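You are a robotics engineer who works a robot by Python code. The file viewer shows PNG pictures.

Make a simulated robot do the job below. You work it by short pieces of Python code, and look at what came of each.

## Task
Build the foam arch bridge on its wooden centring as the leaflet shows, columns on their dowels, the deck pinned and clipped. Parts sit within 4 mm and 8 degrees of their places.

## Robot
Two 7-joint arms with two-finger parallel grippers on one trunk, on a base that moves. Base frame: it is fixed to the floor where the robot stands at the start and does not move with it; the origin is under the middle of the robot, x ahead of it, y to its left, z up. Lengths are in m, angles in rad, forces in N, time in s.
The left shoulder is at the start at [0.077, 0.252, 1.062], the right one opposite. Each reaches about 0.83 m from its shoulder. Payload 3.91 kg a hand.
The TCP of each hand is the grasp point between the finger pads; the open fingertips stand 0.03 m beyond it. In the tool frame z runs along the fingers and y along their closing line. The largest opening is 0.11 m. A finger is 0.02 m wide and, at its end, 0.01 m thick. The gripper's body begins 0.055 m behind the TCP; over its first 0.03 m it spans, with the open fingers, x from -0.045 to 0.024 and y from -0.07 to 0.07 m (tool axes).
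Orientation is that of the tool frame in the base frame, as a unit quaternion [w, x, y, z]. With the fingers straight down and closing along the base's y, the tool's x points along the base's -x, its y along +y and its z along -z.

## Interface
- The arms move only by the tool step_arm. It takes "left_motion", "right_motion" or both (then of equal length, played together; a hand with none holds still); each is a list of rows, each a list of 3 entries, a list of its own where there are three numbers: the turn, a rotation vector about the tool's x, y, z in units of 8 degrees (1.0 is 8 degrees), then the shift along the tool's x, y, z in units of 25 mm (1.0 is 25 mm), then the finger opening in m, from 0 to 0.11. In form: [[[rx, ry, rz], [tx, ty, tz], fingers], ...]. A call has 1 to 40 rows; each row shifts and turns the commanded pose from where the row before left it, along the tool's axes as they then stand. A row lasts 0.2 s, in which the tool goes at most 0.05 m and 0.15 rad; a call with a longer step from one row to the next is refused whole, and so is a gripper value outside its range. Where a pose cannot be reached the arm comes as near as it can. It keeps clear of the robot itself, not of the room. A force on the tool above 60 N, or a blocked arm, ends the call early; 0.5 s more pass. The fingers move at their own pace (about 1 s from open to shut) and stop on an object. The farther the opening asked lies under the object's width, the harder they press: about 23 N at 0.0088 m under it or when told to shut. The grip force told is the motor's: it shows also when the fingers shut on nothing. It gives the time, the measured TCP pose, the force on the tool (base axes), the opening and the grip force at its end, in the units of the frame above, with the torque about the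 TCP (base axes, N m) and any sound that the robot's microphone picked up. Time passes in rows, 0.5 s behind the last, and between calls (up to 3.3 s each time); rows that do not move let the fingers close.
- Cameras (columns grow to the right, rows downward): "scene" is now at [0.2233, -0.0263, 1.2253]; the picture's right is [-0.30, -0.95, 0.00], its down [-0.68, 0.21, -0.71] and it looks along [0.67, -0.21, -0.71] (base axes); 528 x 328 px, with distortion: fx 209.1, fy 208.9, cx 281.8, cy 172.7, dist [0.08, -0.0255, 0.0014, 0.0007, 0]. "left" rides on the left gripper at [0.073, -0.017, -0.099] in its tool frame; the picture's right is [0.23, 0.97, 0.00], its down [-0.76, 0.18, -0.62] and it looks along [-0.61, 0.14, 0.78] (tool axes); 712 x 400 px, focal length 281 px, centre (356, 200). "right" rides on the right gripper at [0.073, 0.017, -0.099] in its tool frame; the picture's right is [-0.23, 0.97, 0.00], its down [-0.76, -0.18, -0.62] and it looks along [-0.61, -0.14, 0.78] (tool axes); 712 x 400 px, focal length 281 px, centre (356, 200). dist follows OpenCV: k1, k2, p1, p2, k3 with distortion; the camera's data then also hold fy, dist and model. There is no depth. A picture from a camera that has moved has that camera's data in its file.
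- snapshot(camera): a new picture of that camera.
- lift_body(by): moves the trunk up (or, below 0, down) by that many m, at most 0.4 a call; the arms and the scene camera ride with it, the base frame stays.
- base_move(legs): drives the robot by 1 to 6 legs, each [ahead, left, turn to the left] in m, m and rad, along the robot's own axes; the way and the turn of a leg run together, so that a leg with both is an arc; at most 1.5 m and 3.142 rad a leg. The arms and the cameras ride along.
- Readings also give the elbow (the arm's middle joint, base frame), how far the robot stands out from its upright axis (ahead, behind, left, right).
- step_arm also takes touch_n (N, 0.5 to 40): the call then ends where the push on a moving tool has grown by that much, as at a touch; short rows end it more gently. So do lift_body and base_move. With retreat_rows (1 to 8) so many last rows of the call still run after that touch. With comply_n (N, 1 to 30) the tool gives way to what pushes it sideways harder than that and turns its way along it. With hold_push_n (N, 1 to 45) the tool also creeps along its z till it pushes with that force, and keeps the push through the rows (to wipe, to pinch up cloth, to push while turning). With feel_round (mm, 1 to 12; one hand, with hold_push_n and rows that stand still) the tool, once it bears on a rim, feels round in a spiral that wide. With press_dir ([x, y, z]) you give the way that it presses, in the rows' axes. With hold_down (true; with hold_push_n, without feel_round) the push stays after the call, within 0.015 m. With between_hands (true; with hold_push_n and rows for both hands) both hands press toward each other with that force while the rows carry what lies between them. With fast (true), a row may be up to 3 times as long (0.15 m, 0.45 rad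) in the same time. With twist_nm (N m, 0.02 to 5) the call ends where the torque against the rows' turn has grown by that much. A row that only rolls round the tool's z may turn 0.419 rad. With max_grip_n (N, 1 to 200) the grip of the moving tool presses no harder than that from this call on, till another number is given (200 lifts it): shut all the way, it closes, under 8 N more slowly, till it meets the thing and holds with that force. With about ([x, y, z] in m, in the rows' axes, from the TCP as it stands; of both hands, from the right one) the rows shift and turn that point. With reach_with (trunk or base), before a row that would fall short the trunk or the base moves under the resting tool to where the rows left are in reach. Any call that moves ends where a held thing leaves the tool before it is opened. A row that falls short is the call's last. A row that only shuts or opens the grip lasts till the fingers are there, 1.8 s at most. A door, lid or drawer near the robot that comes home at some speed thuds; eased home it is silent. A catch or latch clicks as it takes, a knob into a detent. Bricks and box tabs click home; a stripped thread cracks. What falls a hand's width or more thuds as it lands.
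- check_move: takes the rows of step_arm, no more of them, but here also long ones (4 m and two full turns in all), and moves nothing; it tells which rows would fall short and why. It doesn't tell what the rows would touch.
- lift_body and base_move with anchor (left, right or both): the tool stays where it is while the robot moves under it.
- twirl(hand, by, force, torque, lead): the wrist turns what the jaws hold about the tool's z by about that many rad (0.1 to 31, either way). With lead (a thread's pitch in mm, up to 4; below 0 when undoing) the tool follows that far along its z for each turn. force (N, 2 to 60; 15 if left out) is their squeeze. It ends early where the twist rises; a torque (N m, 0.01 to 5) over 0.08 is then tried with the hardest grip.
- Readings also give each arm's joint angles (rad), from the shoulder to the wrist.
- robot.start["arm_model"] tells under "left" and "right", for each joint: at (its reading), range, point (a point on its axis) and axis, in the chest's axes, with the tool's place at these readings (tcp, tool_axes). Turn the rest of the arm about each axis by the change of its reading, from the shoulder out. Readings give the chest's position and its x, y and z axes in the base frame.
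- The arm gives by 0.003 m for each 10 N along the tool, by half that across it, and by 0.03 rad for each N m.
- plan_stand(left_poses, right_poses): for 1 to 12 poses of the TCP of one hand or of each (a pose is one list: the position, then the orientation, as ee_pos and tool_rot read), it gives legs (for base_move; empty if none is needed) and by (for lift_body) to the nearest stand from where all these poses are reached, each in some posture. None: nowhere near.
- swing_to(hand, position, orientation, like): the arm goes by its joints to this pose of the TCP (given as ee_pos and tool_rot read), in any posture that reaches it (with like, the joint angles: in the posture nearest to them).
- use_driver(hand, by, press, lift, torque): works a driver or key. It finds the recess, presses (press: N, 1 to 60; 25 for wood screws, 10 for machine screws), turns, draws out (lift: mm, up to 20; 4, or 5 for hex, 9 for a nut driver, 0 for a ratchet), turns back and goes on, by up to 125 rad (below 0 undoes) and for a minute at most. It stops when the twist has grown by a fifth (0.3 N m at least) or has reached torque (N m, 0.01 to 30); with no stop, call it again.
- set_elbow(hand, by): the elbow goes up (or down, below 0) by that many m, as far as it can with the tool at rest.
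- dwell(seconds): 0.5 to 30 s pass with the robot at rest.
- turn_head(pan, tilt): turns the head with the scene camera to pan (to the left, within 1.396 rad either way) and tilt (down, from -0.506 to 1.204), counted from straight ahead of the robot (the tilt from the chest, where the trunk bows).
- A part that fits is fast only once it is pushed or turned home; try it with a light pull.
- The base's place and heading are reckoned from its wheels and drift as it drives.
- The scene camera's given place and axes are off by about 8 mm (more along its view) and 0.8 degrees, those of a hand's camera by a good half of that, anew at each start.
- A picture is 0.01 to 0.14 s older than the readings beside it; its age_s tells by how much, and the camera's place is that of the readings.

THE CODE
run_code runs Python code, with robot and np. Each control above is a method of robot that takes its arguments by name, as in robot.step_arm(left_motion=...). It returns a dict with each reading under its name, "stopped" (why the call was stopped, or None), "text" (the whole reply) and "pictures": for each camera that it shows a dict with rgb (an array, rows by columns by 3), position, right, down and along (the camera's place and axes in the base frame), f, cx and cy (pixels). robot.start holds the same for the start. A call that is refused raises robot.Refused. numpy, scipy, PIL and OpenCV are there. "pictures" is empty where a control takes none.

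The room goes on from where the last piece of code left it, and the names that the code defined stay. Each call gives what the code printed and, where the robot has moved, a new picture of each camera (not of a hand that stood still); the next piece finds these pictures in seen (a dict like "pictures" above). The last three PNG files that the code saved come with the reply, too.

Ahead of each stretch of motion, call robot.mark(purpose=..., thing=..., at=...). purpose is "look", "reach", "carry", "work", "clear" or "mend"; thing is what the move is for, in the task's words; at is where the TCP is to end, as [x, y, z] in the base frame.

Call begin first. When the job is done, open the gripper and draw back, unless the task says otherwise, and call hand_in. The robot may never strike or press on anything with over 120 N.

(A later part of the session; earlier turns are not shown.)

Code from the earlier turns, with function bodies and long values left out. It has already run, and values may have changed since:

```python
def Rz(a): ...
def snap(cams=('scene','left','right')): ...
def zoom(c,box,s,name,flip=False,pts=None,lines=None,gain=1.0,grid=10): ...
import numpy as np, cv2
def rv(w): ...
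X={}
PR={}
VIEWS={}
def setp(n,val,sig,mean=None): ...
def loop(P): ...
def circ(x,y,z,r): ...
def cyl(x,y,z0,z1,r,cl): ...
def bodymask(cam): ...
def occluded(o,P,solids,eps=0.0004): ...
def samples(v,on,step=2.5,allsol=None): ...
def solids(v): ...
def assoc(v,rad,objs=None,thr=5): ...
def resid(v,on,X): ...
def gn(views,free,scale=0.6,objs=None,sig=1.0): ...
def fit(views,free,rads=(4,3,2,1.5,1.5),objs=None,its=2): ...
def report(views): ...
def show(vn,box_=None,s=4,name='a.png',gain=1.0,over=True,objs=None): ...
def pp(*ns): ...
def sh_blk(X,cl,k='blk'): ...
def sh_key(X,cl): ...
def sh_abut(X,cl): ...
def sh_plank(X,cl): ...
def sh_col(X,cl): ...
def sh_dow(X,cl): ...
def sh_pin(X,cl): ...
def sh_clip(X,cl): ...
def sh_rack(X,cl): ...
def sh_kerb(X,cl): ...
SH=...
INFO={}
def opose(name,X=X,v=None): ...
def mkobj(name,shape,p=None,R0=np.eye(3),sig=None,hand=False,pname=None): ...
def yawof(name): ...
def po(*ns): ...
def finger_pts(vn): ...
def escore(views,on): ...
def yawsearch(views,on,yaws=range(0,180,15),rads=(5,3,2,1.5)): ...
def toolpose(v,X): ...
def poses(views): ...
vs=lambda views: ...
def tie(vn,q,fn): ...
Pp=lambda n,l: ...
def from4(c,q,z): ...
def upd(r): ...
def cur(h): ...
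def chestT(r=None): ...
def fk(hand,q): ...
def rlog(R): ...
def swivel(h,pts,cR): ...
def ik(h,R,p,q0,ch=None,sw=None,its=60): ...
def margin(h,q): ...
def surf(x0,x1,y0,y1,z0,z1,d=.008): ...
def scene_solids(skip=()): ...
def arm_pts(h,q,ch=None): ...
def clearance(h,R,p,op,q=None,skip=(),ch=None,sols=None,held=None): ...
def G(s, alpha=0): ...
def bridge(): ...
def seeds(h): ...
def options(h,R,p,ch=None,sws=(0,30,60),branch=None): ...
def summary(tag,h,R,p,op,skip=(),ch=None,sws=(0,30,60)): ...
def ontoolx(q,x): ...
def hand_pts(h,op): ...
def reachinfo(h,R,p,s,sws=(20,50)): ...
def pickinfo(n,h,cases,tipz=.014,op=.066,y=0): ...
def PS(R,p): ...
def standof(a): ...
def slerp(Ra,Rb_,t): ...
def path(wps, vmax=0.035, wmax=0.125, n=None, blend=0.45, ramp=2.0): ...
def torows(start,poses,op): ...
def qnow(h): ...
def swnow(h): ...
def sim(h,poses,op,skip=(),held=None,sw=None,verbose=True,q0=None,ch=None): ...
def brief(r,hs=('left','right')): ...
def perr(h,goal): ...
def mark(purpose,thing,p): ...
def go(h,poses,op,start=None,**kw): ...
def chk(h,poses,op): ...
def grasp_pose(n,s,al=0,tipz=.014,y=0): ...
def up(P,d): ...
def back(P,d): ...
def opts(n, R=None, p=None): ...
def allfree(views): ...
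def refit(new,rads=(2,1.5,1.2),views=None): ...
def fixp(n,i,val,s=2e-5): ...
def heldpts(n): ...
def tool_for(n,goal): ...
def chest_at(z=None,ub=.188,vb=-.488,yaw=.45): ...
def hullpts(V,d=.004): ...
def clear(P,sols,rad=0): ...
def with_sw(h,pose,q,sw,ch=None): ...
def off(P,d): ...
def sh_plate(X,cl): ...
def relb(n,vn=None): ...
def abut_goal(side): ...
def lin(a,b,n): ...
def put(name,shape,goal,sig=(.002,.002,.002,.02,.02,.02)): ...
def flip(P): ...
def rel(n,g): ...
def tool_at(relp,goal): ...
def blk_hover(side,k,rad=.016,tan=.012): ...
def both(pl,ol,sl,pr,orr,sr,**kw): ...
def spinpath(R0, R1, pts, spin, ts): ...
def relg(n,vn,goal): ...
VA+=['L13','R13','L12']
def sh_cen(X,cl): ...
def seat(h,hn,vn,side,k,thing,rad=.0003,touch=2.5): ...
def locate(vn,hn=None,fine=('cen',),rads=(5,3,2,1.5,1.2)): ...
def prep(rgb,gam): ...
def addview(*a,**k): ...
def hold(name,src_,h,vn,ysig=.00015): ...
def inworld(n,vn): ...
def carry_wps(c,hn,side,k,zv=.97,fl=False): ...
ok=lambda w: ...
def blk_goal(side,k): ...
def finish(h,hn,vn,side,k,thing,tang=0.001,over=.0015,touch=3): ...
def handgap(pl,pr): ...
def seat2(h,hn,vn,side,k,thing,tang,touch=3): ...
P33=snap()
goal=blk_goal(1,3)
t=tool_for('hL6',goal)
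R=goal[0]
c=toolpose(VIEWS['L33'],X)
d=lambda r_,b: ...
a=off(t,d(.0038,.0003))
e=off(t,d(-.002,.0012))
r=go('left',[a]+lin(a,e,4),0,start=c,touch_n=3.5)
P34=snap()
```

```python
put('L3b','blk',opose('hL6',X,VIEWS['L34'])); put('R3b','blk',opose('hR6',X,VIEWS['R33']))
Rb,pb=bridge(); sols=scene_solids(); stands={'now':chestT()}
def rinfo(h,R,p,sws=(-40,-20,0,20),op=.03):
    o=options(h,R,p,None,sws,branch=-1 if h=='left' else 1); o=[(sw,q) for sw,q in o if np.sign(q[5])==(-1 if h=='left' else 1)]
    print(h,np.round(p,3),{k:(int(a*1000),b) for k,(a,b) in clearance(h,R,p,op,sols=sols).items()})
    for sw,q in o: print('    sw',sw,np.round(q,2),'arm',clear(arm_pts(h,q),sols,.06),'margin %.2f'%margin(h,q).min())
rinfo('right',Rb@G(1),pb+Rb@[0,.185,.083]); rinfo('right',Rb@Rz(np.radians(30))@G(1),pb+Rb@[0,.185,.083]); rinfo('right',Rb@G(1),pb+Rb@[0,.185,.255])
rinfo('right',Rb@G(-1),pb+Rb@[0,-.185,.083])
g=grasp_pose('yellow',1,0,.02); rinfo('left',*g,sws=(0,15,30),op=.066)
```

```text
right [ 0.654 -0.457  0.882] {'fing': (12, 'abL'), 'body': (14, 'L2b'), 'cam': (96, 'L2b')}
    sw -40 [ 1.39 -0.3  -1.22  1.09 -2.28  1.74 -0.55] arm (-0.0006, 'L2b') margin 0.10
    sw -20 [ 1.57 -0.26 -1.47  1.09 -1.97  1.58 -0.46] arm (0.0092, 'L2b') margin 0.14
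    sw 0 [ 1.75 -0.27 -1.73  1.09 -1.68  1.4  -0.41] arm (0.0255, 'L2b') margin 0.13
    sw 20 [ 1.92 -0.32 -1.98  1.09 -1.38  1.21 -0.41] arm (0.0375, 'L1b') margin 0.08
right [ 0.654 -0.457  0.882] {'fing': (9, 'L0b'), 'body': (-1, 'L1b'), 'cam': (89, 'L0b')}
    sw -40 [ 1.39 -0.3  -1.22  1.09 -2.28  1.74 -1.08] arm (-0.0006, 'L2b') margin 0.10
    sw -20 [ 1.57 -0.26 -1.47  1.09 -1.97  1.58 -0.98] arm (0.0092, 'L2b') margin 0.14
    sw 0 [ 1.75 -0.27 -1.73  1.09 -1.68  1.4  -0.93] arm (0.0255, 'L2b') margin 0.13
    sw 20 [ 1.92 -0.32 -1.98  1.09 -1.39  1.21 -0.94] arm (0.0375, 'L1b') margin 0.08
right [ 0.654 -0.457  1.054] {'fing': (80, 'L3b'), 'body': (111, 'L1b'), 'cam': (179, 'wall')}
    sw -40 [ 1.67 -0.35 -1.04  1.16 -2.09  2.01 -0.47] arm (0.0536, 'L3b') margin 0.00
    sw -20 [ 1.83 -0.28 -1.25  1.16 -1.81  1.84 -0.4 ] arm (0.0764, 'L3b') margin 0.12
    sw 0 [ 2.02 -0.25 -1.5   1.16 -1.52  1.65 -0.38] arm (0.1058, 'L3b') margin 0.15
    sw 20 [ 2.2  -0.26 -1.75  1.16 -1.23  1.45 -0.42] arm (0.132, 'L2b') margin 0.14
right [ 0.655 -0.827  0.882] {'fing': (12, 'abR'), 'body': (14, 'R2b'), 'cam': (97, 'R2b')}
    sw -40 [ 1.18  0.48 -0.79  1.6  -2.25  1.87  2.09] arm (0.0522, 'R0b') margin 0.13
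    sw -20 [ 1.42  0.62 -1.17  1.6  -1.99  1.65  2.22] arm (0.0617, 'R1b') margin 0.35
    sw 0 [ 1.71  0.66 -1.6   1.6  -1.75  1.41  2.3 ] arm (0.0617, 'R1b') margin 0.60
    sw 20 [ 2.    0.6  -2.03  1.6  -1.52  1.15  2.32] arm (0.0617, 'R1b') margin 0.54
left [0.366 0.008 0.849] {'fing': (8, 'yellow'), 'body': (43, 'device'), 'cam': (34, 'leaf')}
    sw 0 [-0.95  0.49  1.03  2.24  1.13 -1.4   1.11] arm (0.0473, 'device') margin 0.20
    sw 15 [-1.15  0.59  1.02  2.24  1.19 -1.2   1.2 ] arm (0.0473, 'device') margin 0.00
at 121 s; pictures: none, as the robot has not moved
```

```python
c=toolpose(VIEWS['L34'],X); g=grasp_pose('yellow',1,0,.022)
def yawpath(R0,R1,pts,tot,ts):
    # world-z turn of about `tot`, lean blended
    w=rlog(R1@(Rz(tot)@R0).T); return [(rv(w*t)@Rz(tot*t)@R0,np.array(p,float)) for p,t in zip(pts,ts)]
w=[c,back(c,.075)]+spinpath(c[0],g[0],[(.65,-.35,1.06),(.60,-.03,1.02),(.43,.015,.97)],-np.radians(159),(.3,.65,.95))+[up(g,.065)]
pL=path(w); w1,q1=sim('left',pL[1:]+[up(g,.03),g],.066,skip=['yellow']); print(len(pL),chk('left',pL+[up(g,.03),g],.066))
q=qnow('left')
for i,P_ in enumerate(pL+[g]):
    q,e=ik('left',*P_,q)
    if i%3==0 or i>=len(pL)-1: print(i,np.round(P_[1],2),np.round(q,2),'sw %d'%np.degrees(swivel('left',fk('left',q)[2],chestT()[0])),'elbow',np.round(fk('left',q)[2][3]@chestT()[0].T+chestT()[1],2),'%.3f'%e)
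```

```text
left 30 rows sw None fing 9 L3b@0 body 32 device@23 cam 34 leaf@29 arm 47 device@29 | ikerr 0.0001 end q [ 1.86  2.49 -2.11  2.25  1.22 -1.08  1.25] swivel 21 minmargin j2 0.00
29 every row is in reach
0 [ 0.65 -0.58  1.  ] [ 2.04  0.5  -1.75  1.85  1.63 -1.07 -0.01] sw 8 elbow [ 0.62 -0.22  1.22] 0.000
3 [ 0.65 -0.53  1.06] [ 2.16  0.66 -1.7   1.96  1.76 -1.18  0.06] sw 7 elbow [ 0.6  -0.16  1.25] 0.000
6 [ 0.65 -0.44  1.06] [ 2.21  0.91 -1.74  2.09  1.79 -1.25  0.29] sw 6 elbow [ 0.56 -0.09  1.25] 0.000
9 [ 0.65 -0.34  1.06] [ 2.26  1.19 -1.78  2.17  1.8  -1.35  0.45] sw 3 elbow [ 0.5  -0.02  1.23] 0.000
12 [ 0.63 -0.24  1.05] [ 2.29  1.47 -1.81  2.19  1.77 -1.47  0.53] sw -1 elbow [0.42 0.03 1.21] 0.000
15 [ 0.62 -0.14  1.03] [ 2.3   1.71 -1.8   2.12  1.72 -1.6   0.55] sw -6 elbow [0.35 0.05 1.18] 0.000
18 [ 0.58 -0.05  1.02] [ 2.28  1.91 -1.77  2.05  1.63 -1.68  0.63] sw -9 elbow [0.29 0.05 1.16] 0.000
21 [ 0.52 -0.01  1.  ] [ 2.25  2.14 -1.75  2.13  1.55 -1.71  0.85] sw -10 elbow [0.22 0.04 1.14] 0.000
24 [0.45 0.01 0.97] [ 2.21  2.39 -1.74  2.24  1.46 -1.71  1.06] sw -10 elbow [0.14 0.01 1.13] 0.000
27 [0.37 0.01 0.92] [ 1.81  2.56 -1.86  2.33  1.4  -1.24  1.19] sw 15 elbow [ 0.08 -0.02  1.22] 0.000
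28 [0.37 0.01 0.92] [ 1.78  2.57 -1.88  2.33  1.39 -1.2   1.2 ] sw 17 elbow [ 0.08 -0.02  1.22] 0.000
29 [0.37 0.01 0.85] [ 1.85  2.49 -2.11  2.25  1.22 -1.08  1.25] sw 21 elbow [ 0.1  -0.01  1.2 ] 0.000
at 121 s; pictures: scene
```

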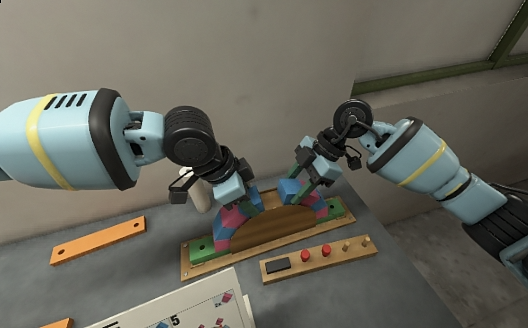

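```python
cRr=toolpose(VIEWS['R33'],X); pd=opose('dow2')[1]; gR=(Rb@G(-1),pd+[0,0,.013])
wr=[cRr,back(cRr,.075),(slerp(cRr[0],gR[0],.7),np.array([.56,-.84,.99])),up(gR,.05)]
pR=path(wr,n=16); w2,_=sim('right',pR[1:]+[gR],.066,skip=['dow2']); t2=chk('right',pR+[up(gR,.025),gR],.066); print(t2)
if t2=='every row is in reach' and ok(w2):
    mark('clear','blue blocks',c[1]); r=both([c],.066,c,[cRr],.066,cRr)
    mark('reach','yellow keystone',g[1]); r=both(pL,.066,c,pR,[.066]*8+[.03]*8,cRr); brief(r); perr('left',pL[-1]); perr('right',pR[-1]); P35=snap()
    addview('L35','left',P35['left'],['yellow'],.066); addview('R35','right',P35['right'],['rack','plate','abR','R0b','clip'],.03,occ=['cen','dow1','dow2','pin1','pin2'])
    locate('R35'); fit(['L35'],['p_yellow'],rads=(8,5,3)); fit(['L35','S0','S1'],['p_yellow','key','v_L35'],rads=(3,2,1.5,1.2),objs=['yellow']); report(['L35']); pp('key'); po('yellow')
    addview('S35','scene',P35['scene'],['plate','cen','abL','L0b','col1','col2','L1b','R1b','R2b','L2b','L3b','R3b'],occ=['leaf'])
    fit(['S35'],['v_S35','p_L3b','p_R3b'],rads=(2,1.5,1.2)); report(['S35']); print(relg('L3b',None,blk_goal(1,3)),relg('R3b',None,blk_goal(-1,3)))
    show('S35',(170,150,380,290),7,'a.png',gain=1.3); show('L35',(250,20,470,240),4,'b.png')
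```

```text
right 16 rows sw None fing 7 R3b@0 body 40 R2b@15 cam 86 R3b@0 arm 66 R0b@15 | ikerr 0.0001 end q [ 1.19  0.94 -1.09  2.06 -2.01  1.64  2.35] swivel -15 minmargin j6 0.25
every row is in reach
left t=128.2 p [0.3666 0.0086 0.9187] open 0.0656 grip 0.1 F [0.4 0.3 0.1] q [1.751, 2.564, -1.859, 2.334, 1.41, -1.185, 1.206] sw 18 armclr (0.0727, 'device')
right t=128.2 p [ 0.528  -0.8558  0.9222] open 0.0302 grip 0.1 F [ 0.4 -0.4 -0.8] q [1.265, 0.949, -1.019, 2.128, -1.902, 1.745, 2.393] sw -17 armclr (0.0965, 'R0b')
stopped: None | chest [ 0.22  -0.52   1.198] | ["left joints allow a turn about the tool's z of: [4.189, -1.745]", "right joints allow a turn about the tool's z of: [0.698, -5.411]"]
left err mm [0.1 0.5 2.5] deg [-0.11  0.2   0.26]
right err mm [-1.3  0.1  1.9] deg [-0.09 -0.07 -0.16]
R35 rack:102/0.14 plate:122/0.17 abR:155/0.26 dv [-0.9 -0.7  0.2 -0.2  1.  -1.6]
L35 yellow:162/0.12 dv [-0.5  0.6  0.  -0.2 -0.1 -0. ]
key [19.8 29.  49.2 25. ] +- [0.3 0.1 0.9 0. ]
yellow [0.3665 0.008  0.7992] rot [  0.    0.  158.6] sd [0.4 0.3 0.  0.  0.  4. ]
S35 plate:163/0.13 cen:139/0.19 abL:63/0.16 L0b:34/0.46 col1:83/0.11 col2:53/0.08 L1b:36/0.21 R1b:30/0.45 R2b:26/0.19 L2b:39/0.08 L3b:51/0.12 R3b:46/0.12 dv [-0.1 -0.3 -0.4  0.3 -0.2 -1.1]
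('depth,tang,rad mm', array([-0.2,  1. , -0.2]), 'deg', array([-0.35, -0.08,  0.24])) ('depth,tang,rad mm', array([-0. , -2.2,  0.4]), 'deg', array([ 0.1 , -0.13,  0.1 ]))
at 128 s; pictures: scene, right, left, a.png, b.png
```

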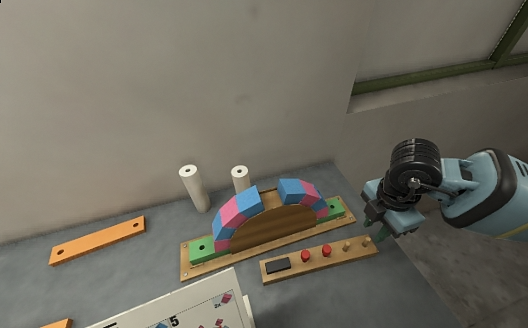

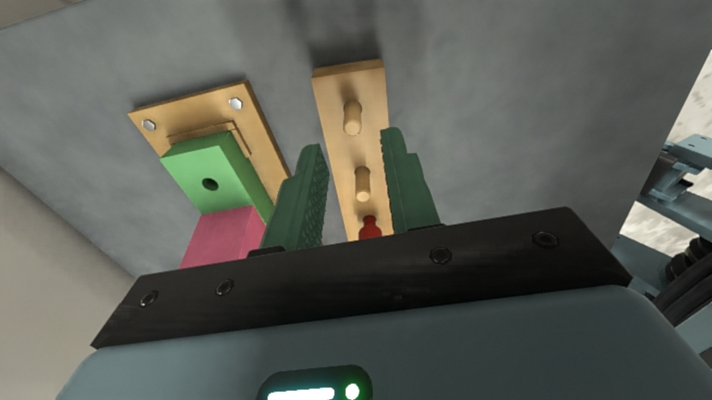

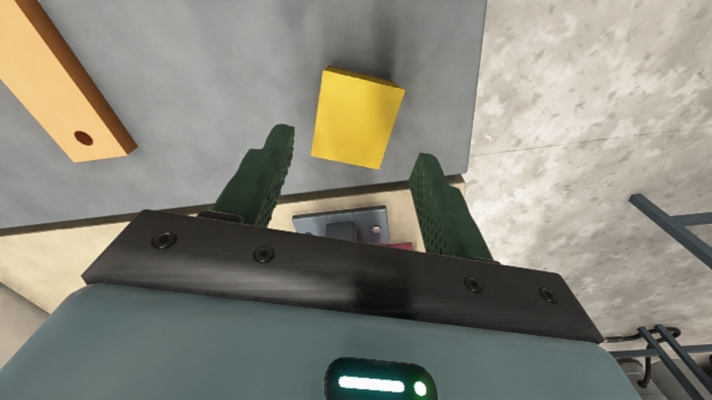

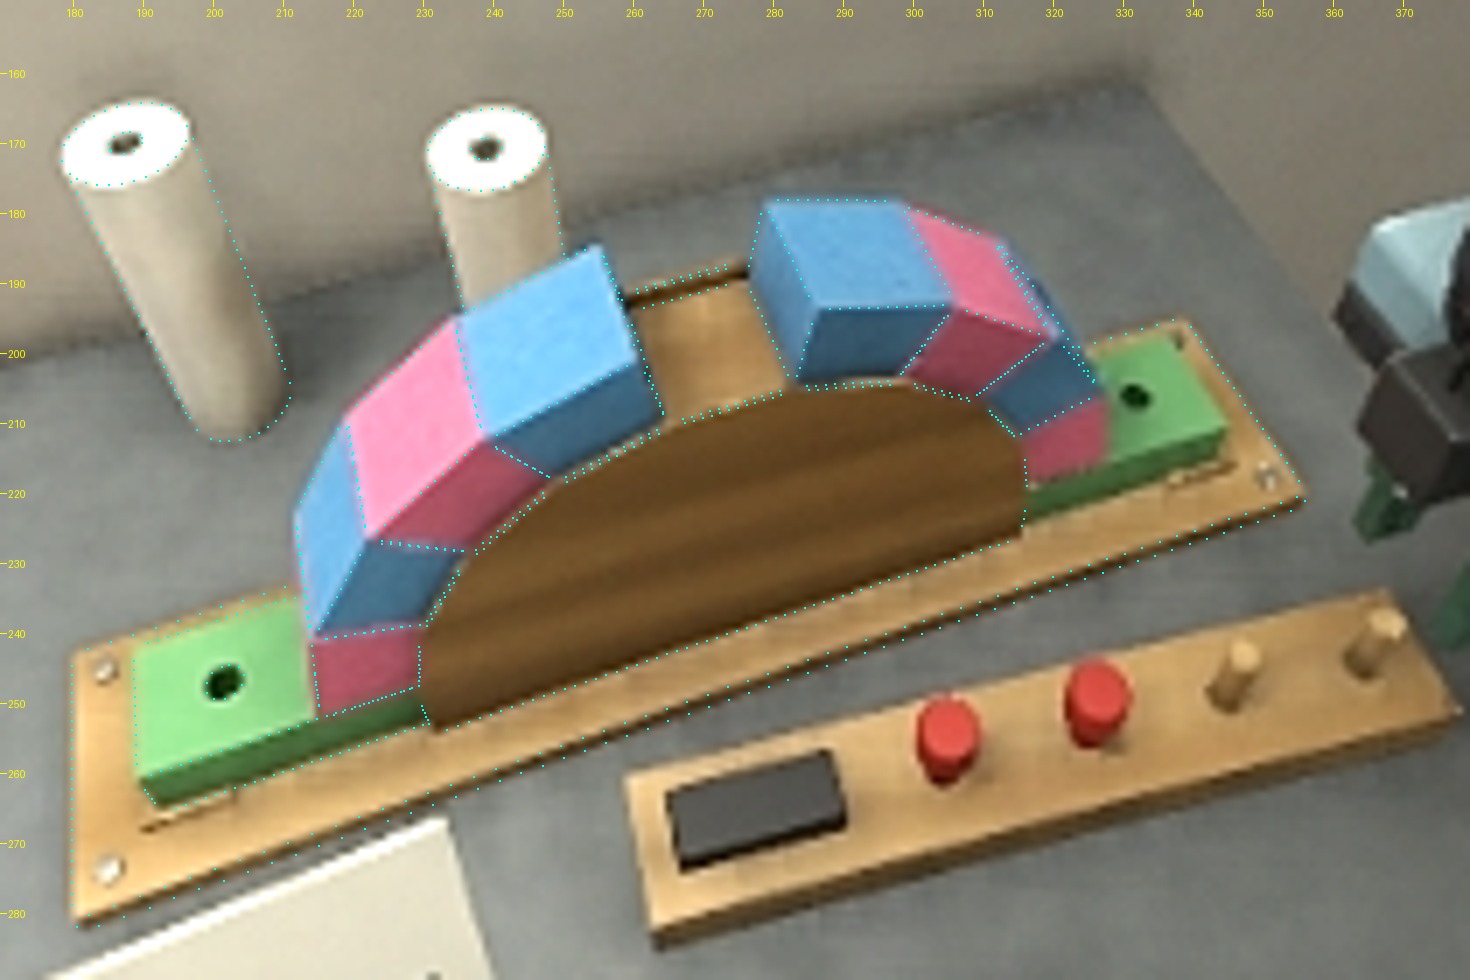

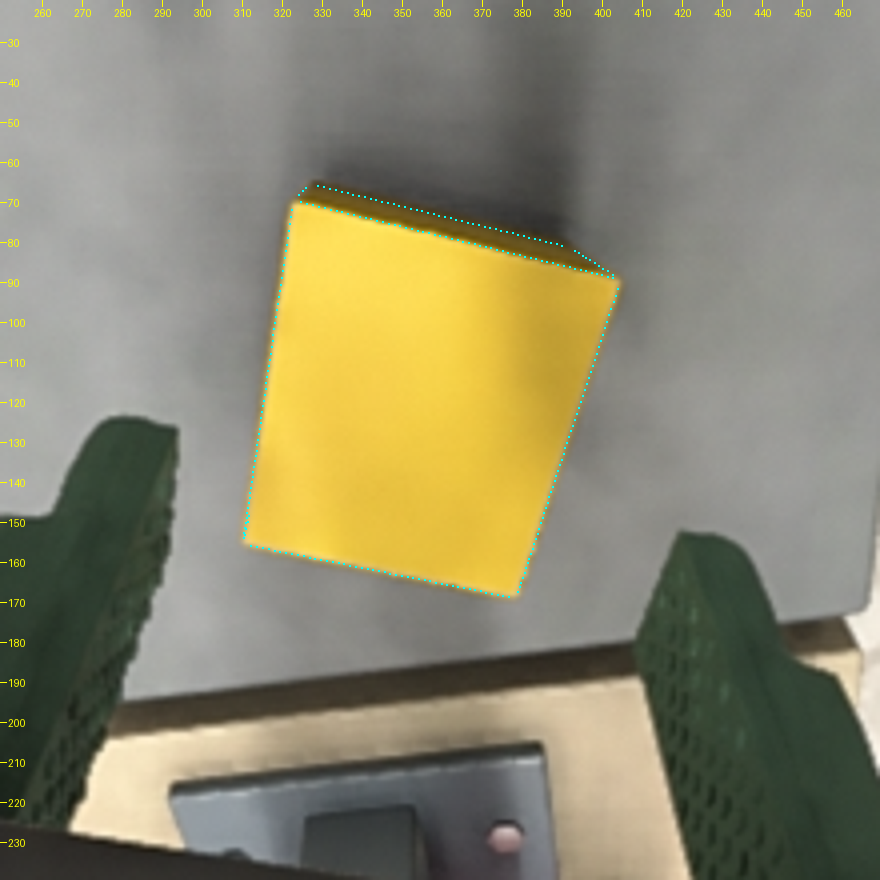

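```python
g=grasp_pose('yellow',1,0,.022); s_=toolpose(VIEWS['L35'],X); mark('reach','yellow keystone',g[1])
r=go('left',path([s_,up(g,.03),g],n=5)+[g]*2,[.066]*6+[0],start=s_); brief(r,('left',)); perr('left',g)
P=snap(('left',)); addview('L36','left',P['left'],['plank1'],.05); hold('hL7','yellow','left','L36'); locate('L36','hL7'); inworld('hL7','L36')
fit(['L35','L36','S0','S1'],['p_yellow','key','v_L35','p_hL7'],rads=(2,1.5,1.2),objs=['yellow','hL7']); pp('key'); inworld('hL7','L36')
c=toolpose(VIEWS['L36'],X); t=tool_for('hL7',blk_goal(1,4)); hv=up(t,.046)
w=[c,up(c,.065)]+spinpath(c[0],t[0],[(.45,.012,.97),(.60,-.04,1.03),(.655,-.36,1.075),hv[1]+[0,.02,.03]],np.radians(159),(.06,.35,.75,1))+[hv]
pL=path(w); w1,_=sim('left',pL[2:],.05,held=heldpts('hL7')); t1=chk('left',pL+[up(t,.02),t],0); print(t1,len(pL))
if t1=='every row is in reach' and ok(w1) and r['left_opening']>.048:
    mark('carry','yellow keystone',t[1]); r=go('left',pL,0,start=c); brief(r,('left',)); P37=snap()
    addview('L37','left',P37['left'],['hL7','plate','L3b','L2b','col2','rack','clip','cen'],.05,occ=['abL','L1b','R3b']); locate('L37','hL7',fine=('cen','L3b','L2b'))
    print(relg('hL7','L37',blk_goal(1,4))); show('L37',(200,0,600,260),4,'a.png',gain=1.2)
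```

```text
left t=130.5 p [0.3649 0.0079 0.8507] open 0.0495 grip 11.1 F [-0.5  0.7  0.7] q [1.552, 2.367, -2.063, 2.255, 1.264, -0.808, 1.36] sw 39 armclr (0.0498, 'device')
stopped: None | chest [ 0.22  -0.522  1.198] | ["left joints allow a turn about the tool's z of: [6.283, -1.745]"]
left err mm [-1.6 -0.1 -0.5] deg [ 0.13 -0.46 -0.09]
L36 plank1:84/0.13 hL7:185/0.25 dv [-0.  -0.1 -0.1 -0.3  0.   0.2]
hL7 world [0.3651 0.0084 0.7999] [158.64   0.18   0.63] in hand [-1.5  0.1 50.4  0.5 11.  -1.2]
key [19.9 28.9 50.1 25. ] +- [0.3 0.1 0.6 0. ]
hL7 world [0.3651 0.0086 0.7992] [158.63   0.18   0.41] in hand [-1.6  0.  51.2  0.5  7.1 -1. ]
left 29 rows sw None fing 21 L3b@28 body 36 device@2 cam 27 leaf@5 held 9 L3b@28 arm 33 leaf@18 | ikerr 0.0001 end q [ 1.77  0.1  -1.21  1.49  1.37 -1.89 -0.02] swivel -21 minmargin j6 0.01
every row is in reach 31
left t=137.1 p [ 0.656  -0.6388  1.0519] open 0.0495 grip 11.0 F [-0.4 -0.   0.1] q [1.934, 0.148, -1.419, 1.489, 1.56, -1.707, -0.01] sw -6 armclr (0.0729, 'leaf')
stopped: None | chest [ 0.22  -0.52   1.199] | ["left joints allow a turn about the tool's z of: [2.967, -2.967]"]
L37 hL7:190/0.24 plate:16/0.24 col2:193/0.13 rack:95/0.12 clip:75/0.33 L3b:108/0.23 cen:111/0.33 dv [ 0.4 -2.3  0.   2.3 -0.1  0.8]
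('depth,tang,rad mm', array([ 0.8,  0.7, 45.9]), 'deg', array([-0.1 ,  0.12, -0.01]))
at 137 s; pictures: scene, left, a.png
```

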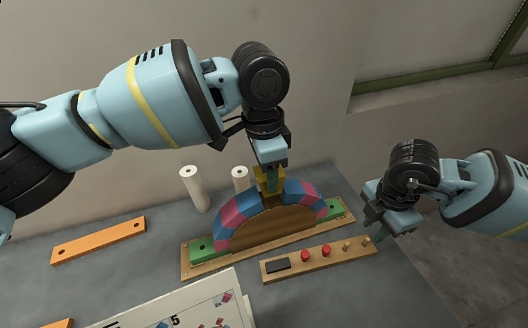

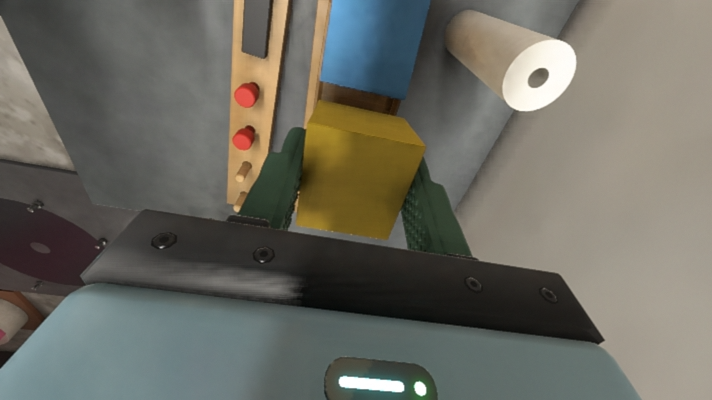

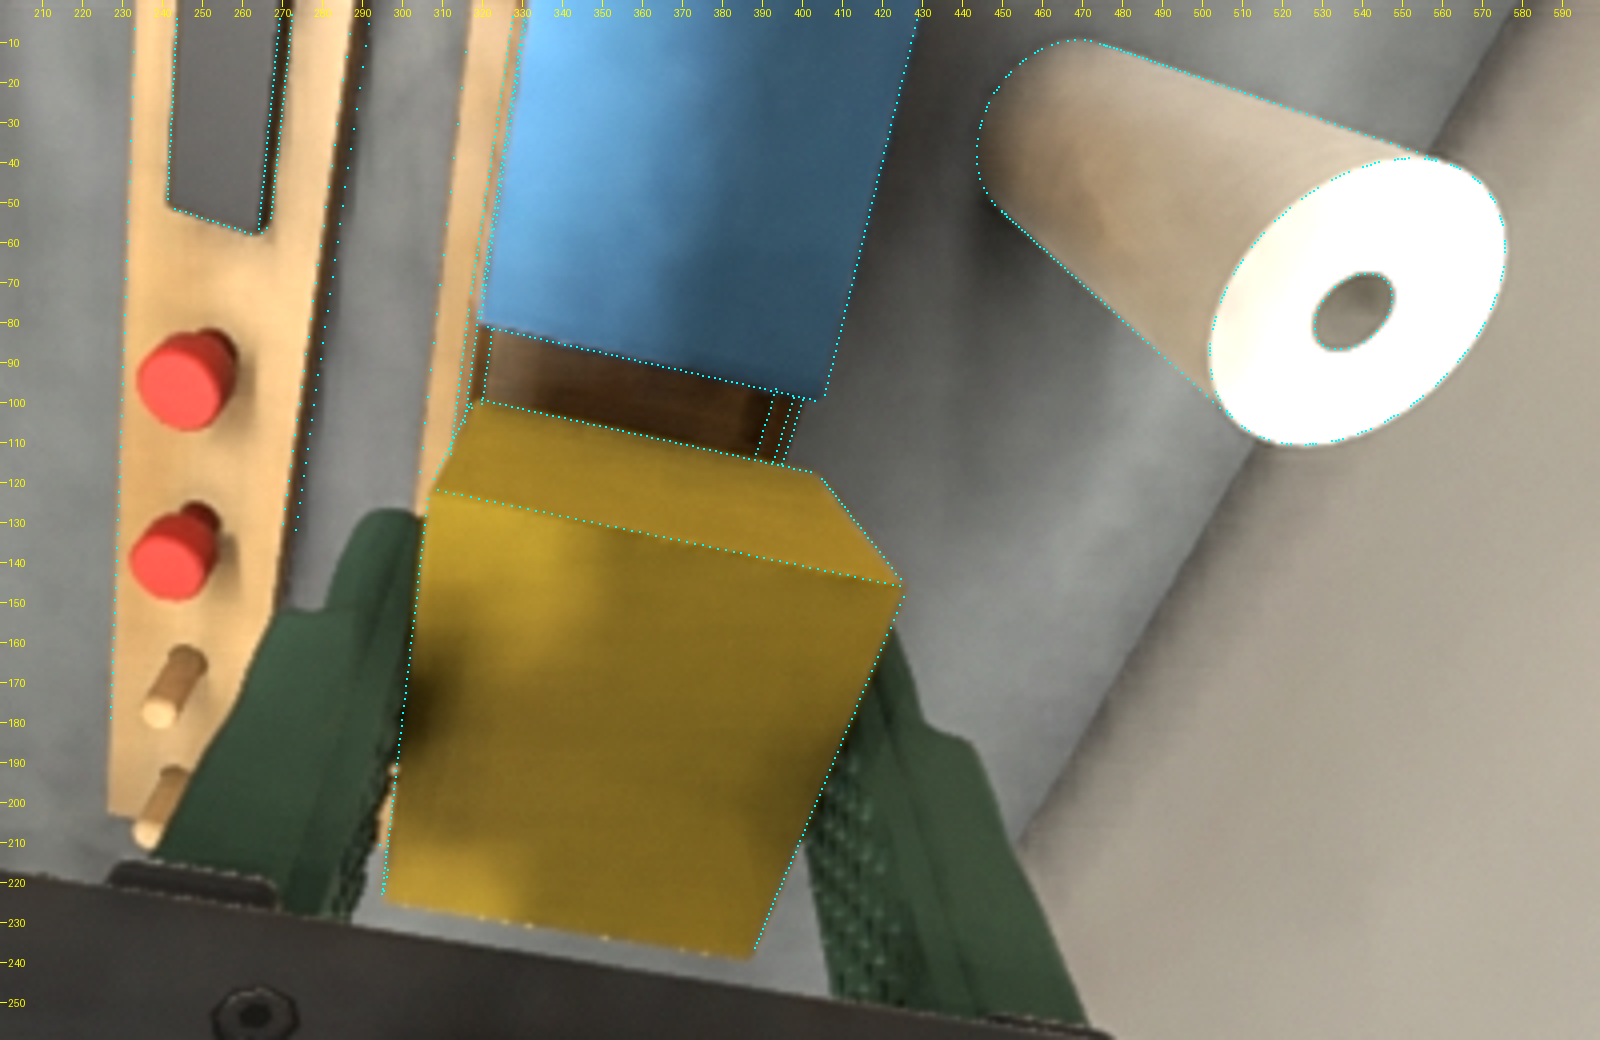

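```python
t=off(tool_for('hL7',blk_goal(1,4)),[0,-.0002,0]); c=toolpose(VIEWS['L37'],X); mark('carry','yellow keystone',t[1])
r=go('left',lin(c,up(t,.035),1)+lin(up(t,.035),up(t,.005),3)+lin(up(t,.005),up(t,-.003),4),0,start=c,touch_n=3.5); brief(r,('left',))
P38=snap(); addview('L38','left',P38['left'],VIEWS['L37']['objs'],.05,occ=['abL','L1b','R3b']); locate('L38','hL7',fine=('cen','L3b','L2b')); print(relg('hL7','L38',blk_goal(1,4)))
zoom(P38['scene'],(215,150,335,235),10,'a.png',gain=1.5); show('L38',(270,60,470,250),5,'b.png',gain=1.3)
```

```text
left t=140.3 p [ 0.655  -0.6402  1.0076] open 0.0495 grip 11.5 F [-0.2 -0.4  0.5] q [1.861, 0.15, -1.459, 1.497, 1.491, -1.649, -0.01] sw -7 armclr (0.059, 'leaf')
stopped: stopped in row 8 (left hand): the force on the tool changed by as much as was asked; the commanded pose now lies on the row's line, as far along as the tool got | chest [ 0.22  -0.52   1.199] | ["left joints allow a turn about the tool's z of: [2.967, -2.967]", "stopped in row 8 (left hand): the force on the tool changed by as much as was asked; the commanded pose now lies on the row's line, as far along as the tool got"]
L38 hL7:137/0.21 plate:14/0.23 col2:249/0.17 rack:91/0.13 clip:88/0.39 L3b:146/0.27 cen:92/0.24 dv [ 1.  -1.4  0.5  2.6 -0.5 -1.4]
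('depth,tang,rad mm', array([ 0.5, -1.1,  0.2]), 'deg', array([-0.59,  0.2 ,  0.08]))
at 140 s; pictures: scene, left, a.png, b.png
```

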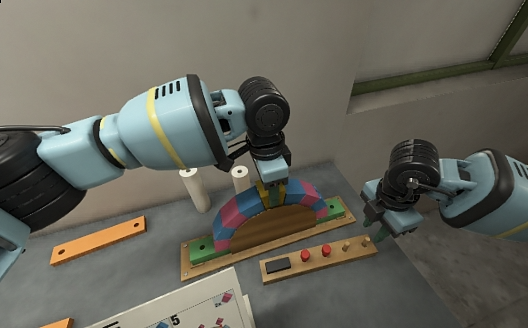

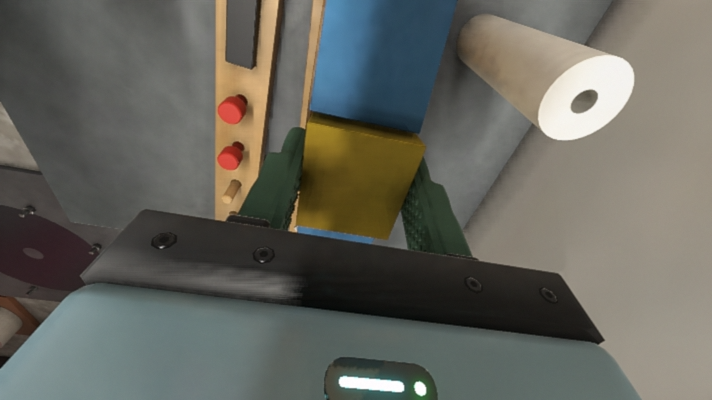

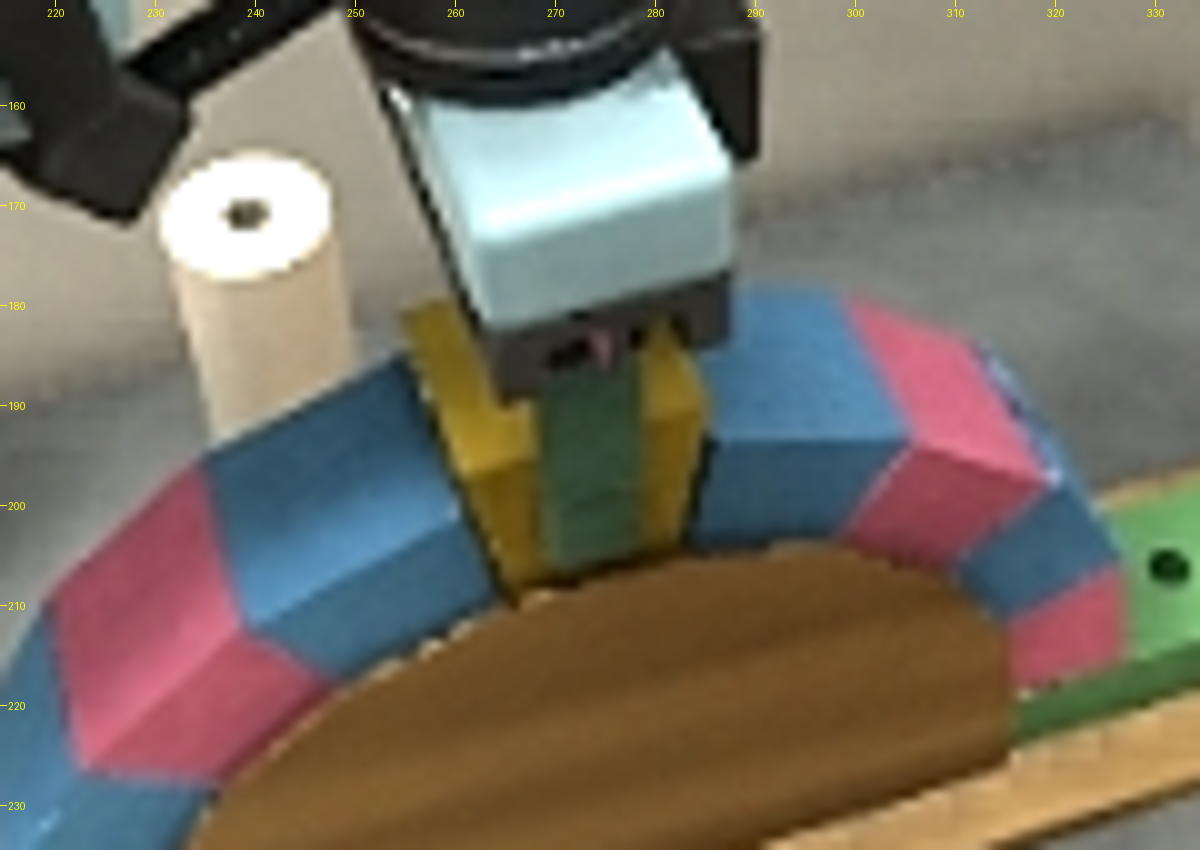

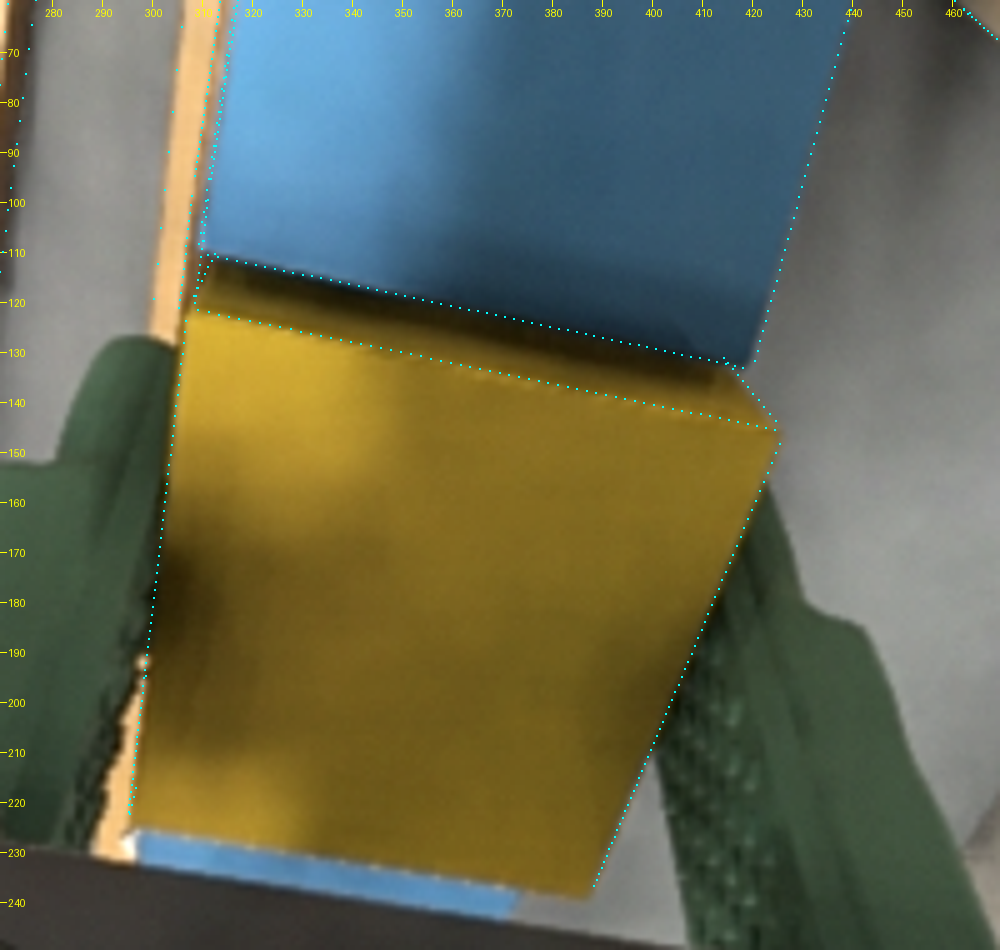

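```python
put('keyb','key',opose('hL7',X,VIEWS['L38']))
c=toolpose(VIEWS['L38'],X)
Rcol=Rb@Rz(np.radians(90))@G(1,15); print(np.round(Rcol,2))
e=(slerp(c[0],Rcol,.6),np.array([.70,-.22,1.09]))
pL=path([c,up(c,.07),(slerp(c[0],Rcol,.2),np.array([.665,-.48,1.10])),e]); w1,_=sim('left',pL[1:],.066); t1=chk('left',pL,.066); print(t1)
if t1=='every row is in reach' and ok(w1):
    mark('clear','yellow keystone',e[1]); r=go('left',[c]+pL,.066,start=c); brief(r,('left',))
def sh_dow(X,cl):
    r,h,ch=X['dow']; s,S=cyl(0,0,-h+ch,-ch,r,cl); A,B=circ(0,0,0,r-ch),circ(0,0,-h,r-ch)
    return [s,loop(A),loop(B)],[np.concatenate([S,A,B])]
def sh_pin(X,cl):
    r,h,r2,h2=X['pin']; s,S=cyl(0,0,-h,0,r,cl); s2,S2=cyl(0,0,-h-h2,-h,r2,cl); return [s,s2],[S,S2]
SH['dow']=(sh_dow,['dow']); setp('dow',[.006,.052,.001],[.0003,0,.0004]); setp('pin',[.011,.018,.006,.035],[.001,.004,.0003,0])
P39=snap(); sm=['dow1','dow2','pin1','pin2']
addview('R39','right',P39['right'],['rack','plate','abR']+sm,.03,occ=['cen','R0b']); 
for vn in VA:
    for o in sm:
        if o in VIEWS[vn]['objs']: VIEWS[vn]['objs'].remove(o); VIEWS[vn]['obs'].pop(o,None)
DV=['R8','R9','R13','R14','R18','L23','L32','L37','R39']
for vn in DV:
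    VIEWS[vn]['objs']=list(dict.fromkeys(VIEWS[vn]['objs']+sm))
locate('R39',fine=tuple(sm))
for o in sm: X['p_'+o][2]=PR['p_'+o][0][2]=.0575
fit(DV,['dow','pin']+['p_'+o for o in sm],rads=(4,3,2,1.5,1.2),objs=sm); pp('dow','pin'); po(*sm,'rack'); pp('rack')
show('R39',(300,50,440,250),5,'a.png',gain=1.2); show('R13',(150,40,270,260),5,'b.png',gain=1.0)
```

```text
[[-0.97 -0.    0.26]
 [-0.    1.    0.  ]
 [-0.26  0.   -0.97]]
left 15 rows sw None fing 7 keyb@0 body 76 R3b@0 cam 101 L2b@0 arm 67 leaf@0 | ikerr 0.0001 end q [ 1.88  1.34 -1.24  2.02  1.59 -1.68  0.27] swivel -9 minmargin j6 0.23
every row is in reach
left t=144.5 p [ 0.6992 -0.2199  1.0942] open 0.0655 grip 0.0 F [ 0.7  0.1 -0.9] q [1.868, 1.328, -1.206, 2.014, 1.59, -1.705, 0.265] sw -10 armclr (0.0855, 'leaf')
stopped: None | chest [ 0.22  -0.521  1.198] | ["left joints allow a turn about the tool's z of: [3.142, -2.618]"]
R39 rack:101/0.16 plate:120/0.18 abR:153/0.25 dow1:61/0.34 dow2:68/0.69 pin2:14/0.83 dv [-0.9 -0.9  0.5 -1.2  1.  -1.3]
dow [ 6.  52.   1.1] +- [0. 0. 0.]
pin [10.8 15.5  5.9 35. ] +- [0.  0.2 0.1 0. ]
dow1 [ 0.5345 -0.8002  0.8572] rot [0. 0. 0.] sd [0.1 0.1 0.1 0.  0.  0. ]
dow2 [ 0.5296 -0.8553  0.8575] rot [0. 0. 0.] sd [0.1 0.1 0.1 0.  0.  0. ]
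pin1 [ 0.5449 -0.6904  0.8582] rot [0. 0. 0.] sd [0.1 0.1 0.1 0.  0.  0. ]
pin2 [ 0.5399 -0.7453  0.858 ] rot [0. 0. 0.] sd [0.1 0.1 0.1 0.  0.  0. ]
rack [ 0.5412 -0.7307  0.7992] rot [ 0.   0.  -5.2] sd [0.2 0.2 0.  0.  0.  0.8]
rack [ 25.1 150.3  25.4] +- [0.  0.2 0.1]
at 144 s; pictures: scene, left, a.png, b.png
```

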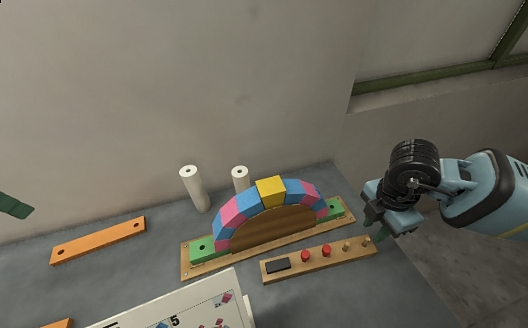

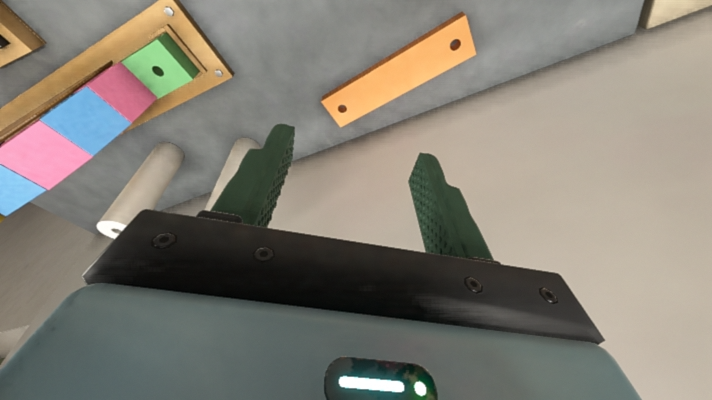

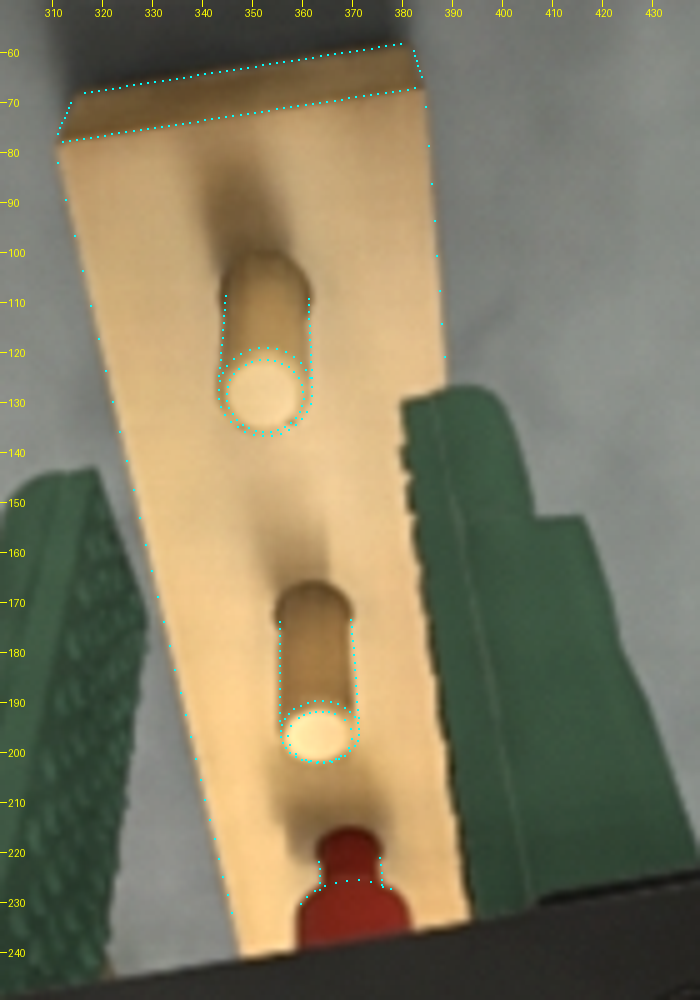

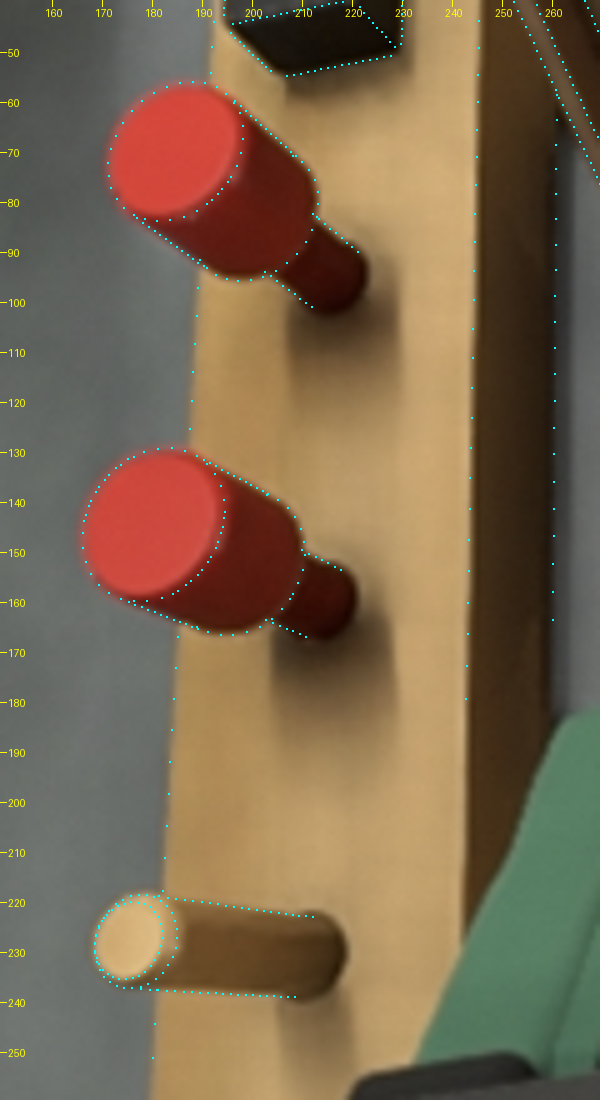

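```python
Rb,pb=bridge(); pd=opose('dow2')[1]; g=(Rb@G(-1),pd+[0,0,.014]); s_=toolpose(VIEWS['R39'],X); mark('reach','dowel',g[1])
r=go('right',path([s_,up(g,.03),g],n=5)+[g]*2,[.03]*6+[0],start=s_,max_grip_n=20); brief(r,('right',)); perr('right',g)
P=snap(('right',)); addview('R40','right',P['right'],['rack','plate','abR','dow1'],.012,occ=['cen','R0b']); locate('R40',fine=('dow1',))
c=toolpose(VIEWS['R40'],X); print('tool vs dowel',np.round(1000*(c[1]-pd),1))
zoom(P['right'],(280,80,440,250),5,'a.png',gain=1.3)
```

```text
right t=146.8 p [ 0.5301 -0.8545  0.8712] open 0.0108 grip 18.4 F [0.1 0.2 0.1] q [1.182, 0.93, -1.07, 2.066, -2.011, 1.651, 2.36] sw -16 armclr (0.0683, 'R0b')
stopped: None | chest [ 0.22  -0.521  1.198] | ["right joints allow a turn about the tool's z of: [0.698, -5.411]"]
right err mm [ 0.5  0.8 -0.3] deg [-0.16  0.01 -0.16]
R40 rack:87/0.19 plate:145/0.17 abR:195/0.23 dow1:8/0.10 dv [-0.8 -1.8 -1.4 -1.7  1.6 -0.5]
tool vs dowel [ 0.3 -0.  13.4]
at 147 s; pictures: scene, right, a.png
```

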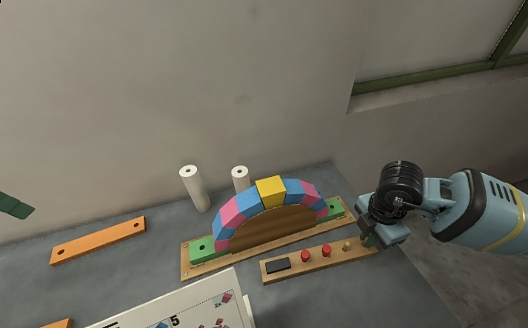

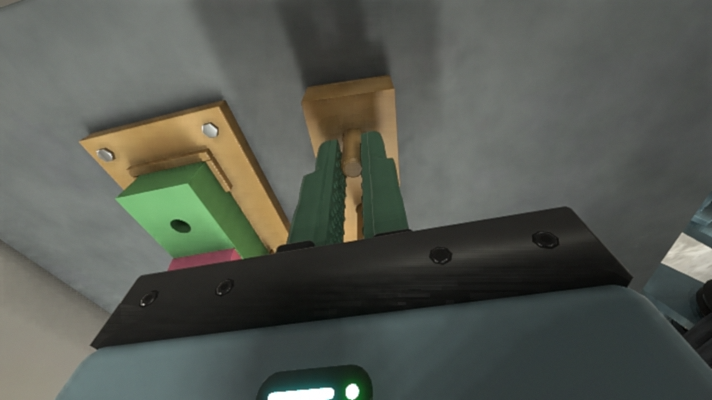

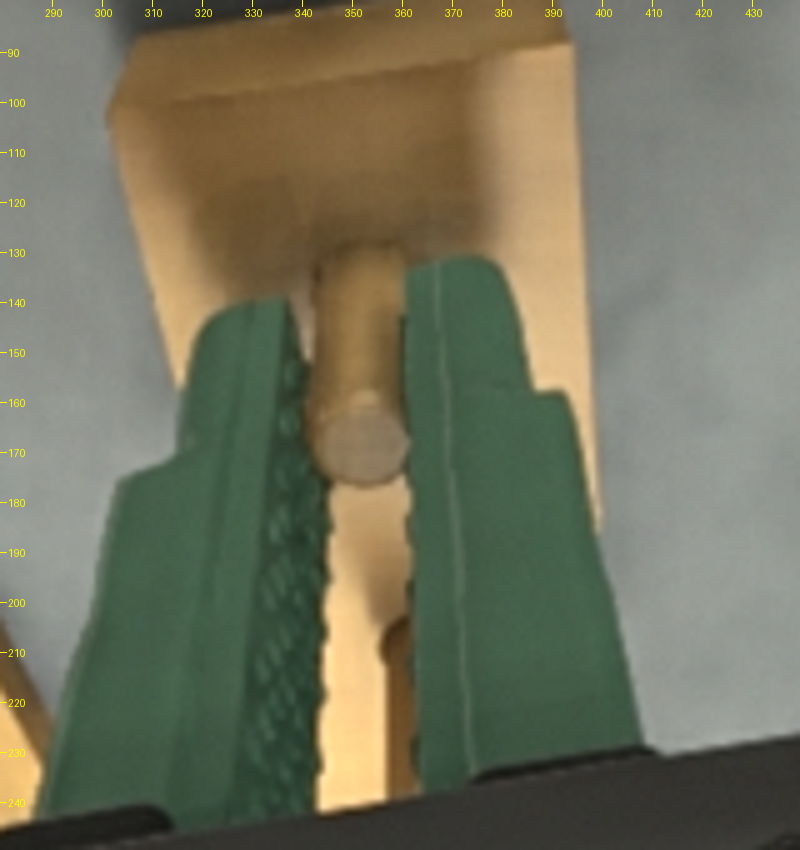

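```python
def hold_round(name,src_,vn,sig=(.0006,.00015,.0006,.003,.01,0)):
    Rt,pt=toolpose(VIEWS[vn],X); Ro,po_=opose(src_); p=Rt.T@(po_-pt); p[1]=0; ez=Rt.T@Ro[:,2]; ez[1]=0; ez/=np.linalg.norm(ez); ex=np.array([0,1.,0])
    mkobj(name,INFO[src_]['shape'],p,R0=np.array([ex,np.cross(ez,ex),ez]).T,sig=list(sig),hand=True); INFO[src_]['gone']=True
def hole(n): R,p=opose(n); return p+R@[0,X['abut'][3],X['abut'][2]]
def tool_round(n,Rref,top):
    # tool pose near Rref that stands the held round part upright with its origin at `top`
    R,p=opose(n); ez=Rref@R[:,2]; ax=np.cross(ez,[0,0,1.]); Rt=rv(ax)@Rref; return Rt,np.array(top)-Rt@p
hold_round('hD2','dow2','R40')
print(hole('abR'),hole('abL'))
hv=tool_round('hD2',Rb@G(-1),hole('abR')+[0,0,.068])
pR=path([c,up(c,.03)],vmax=.012,ramp=1.5)[:-1]+path([up(c,.03),up(c,.07),up(hv,.012),hv],vmax=.025,ramp=1.0); w2,_=sim('right',pR[3:],.012,held=heldpts('hD2'),skip=['rack']); t2=chk('right',pR+[up(hv,-.03)],0); print(t2,len(pR))
if t2=='every row is in reach' and ok(w2):
    mark('carry','dowel',hv[1]-[0,0,.035]); r=go('right',pR,0,start=c); brief(r,('right',)); P41=snap()
    zoom(P41['right'],(280,40,440,250),5,'a.png',gain=1.3); zoom(P41['scene'],(300,150,380,230),10,'b.png',gain=1.3)
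```

```text
[ 0.6544 -0.8272  0.8396] [ 0.6548 -0.4569  0.84  ]
right 9 rows sw None fing 22 R1b@8 body 34 R1b@8 cam 105 R3b@8 held 16 abR@8 arm 73 keyb@7 | ikerr 0.0002 end q [ 1.43  0.61 -1.08  1.64 -1.98  1.77  2.23] swivel -23 minmargin j6 0.20
every row is in reach 12
right t=149.6 p [ 0.6537 -0.8256  0.9231] open 0.0108 grip 19.4 F [ 1.1 -0.8 -0.4] q [1.422, 0.602, -1.065, 1.637, -1.984, 1.78, 2.236] sw -24 armclr (0.0744, 'keyb')
stopped: None | chest [ 0.22  -0.522  1.198] | ["right joints allow a turn about the tool's z of: [0.873, -5.236]"]
at 150 s; pictures: scene, right, a.png, b.png
```

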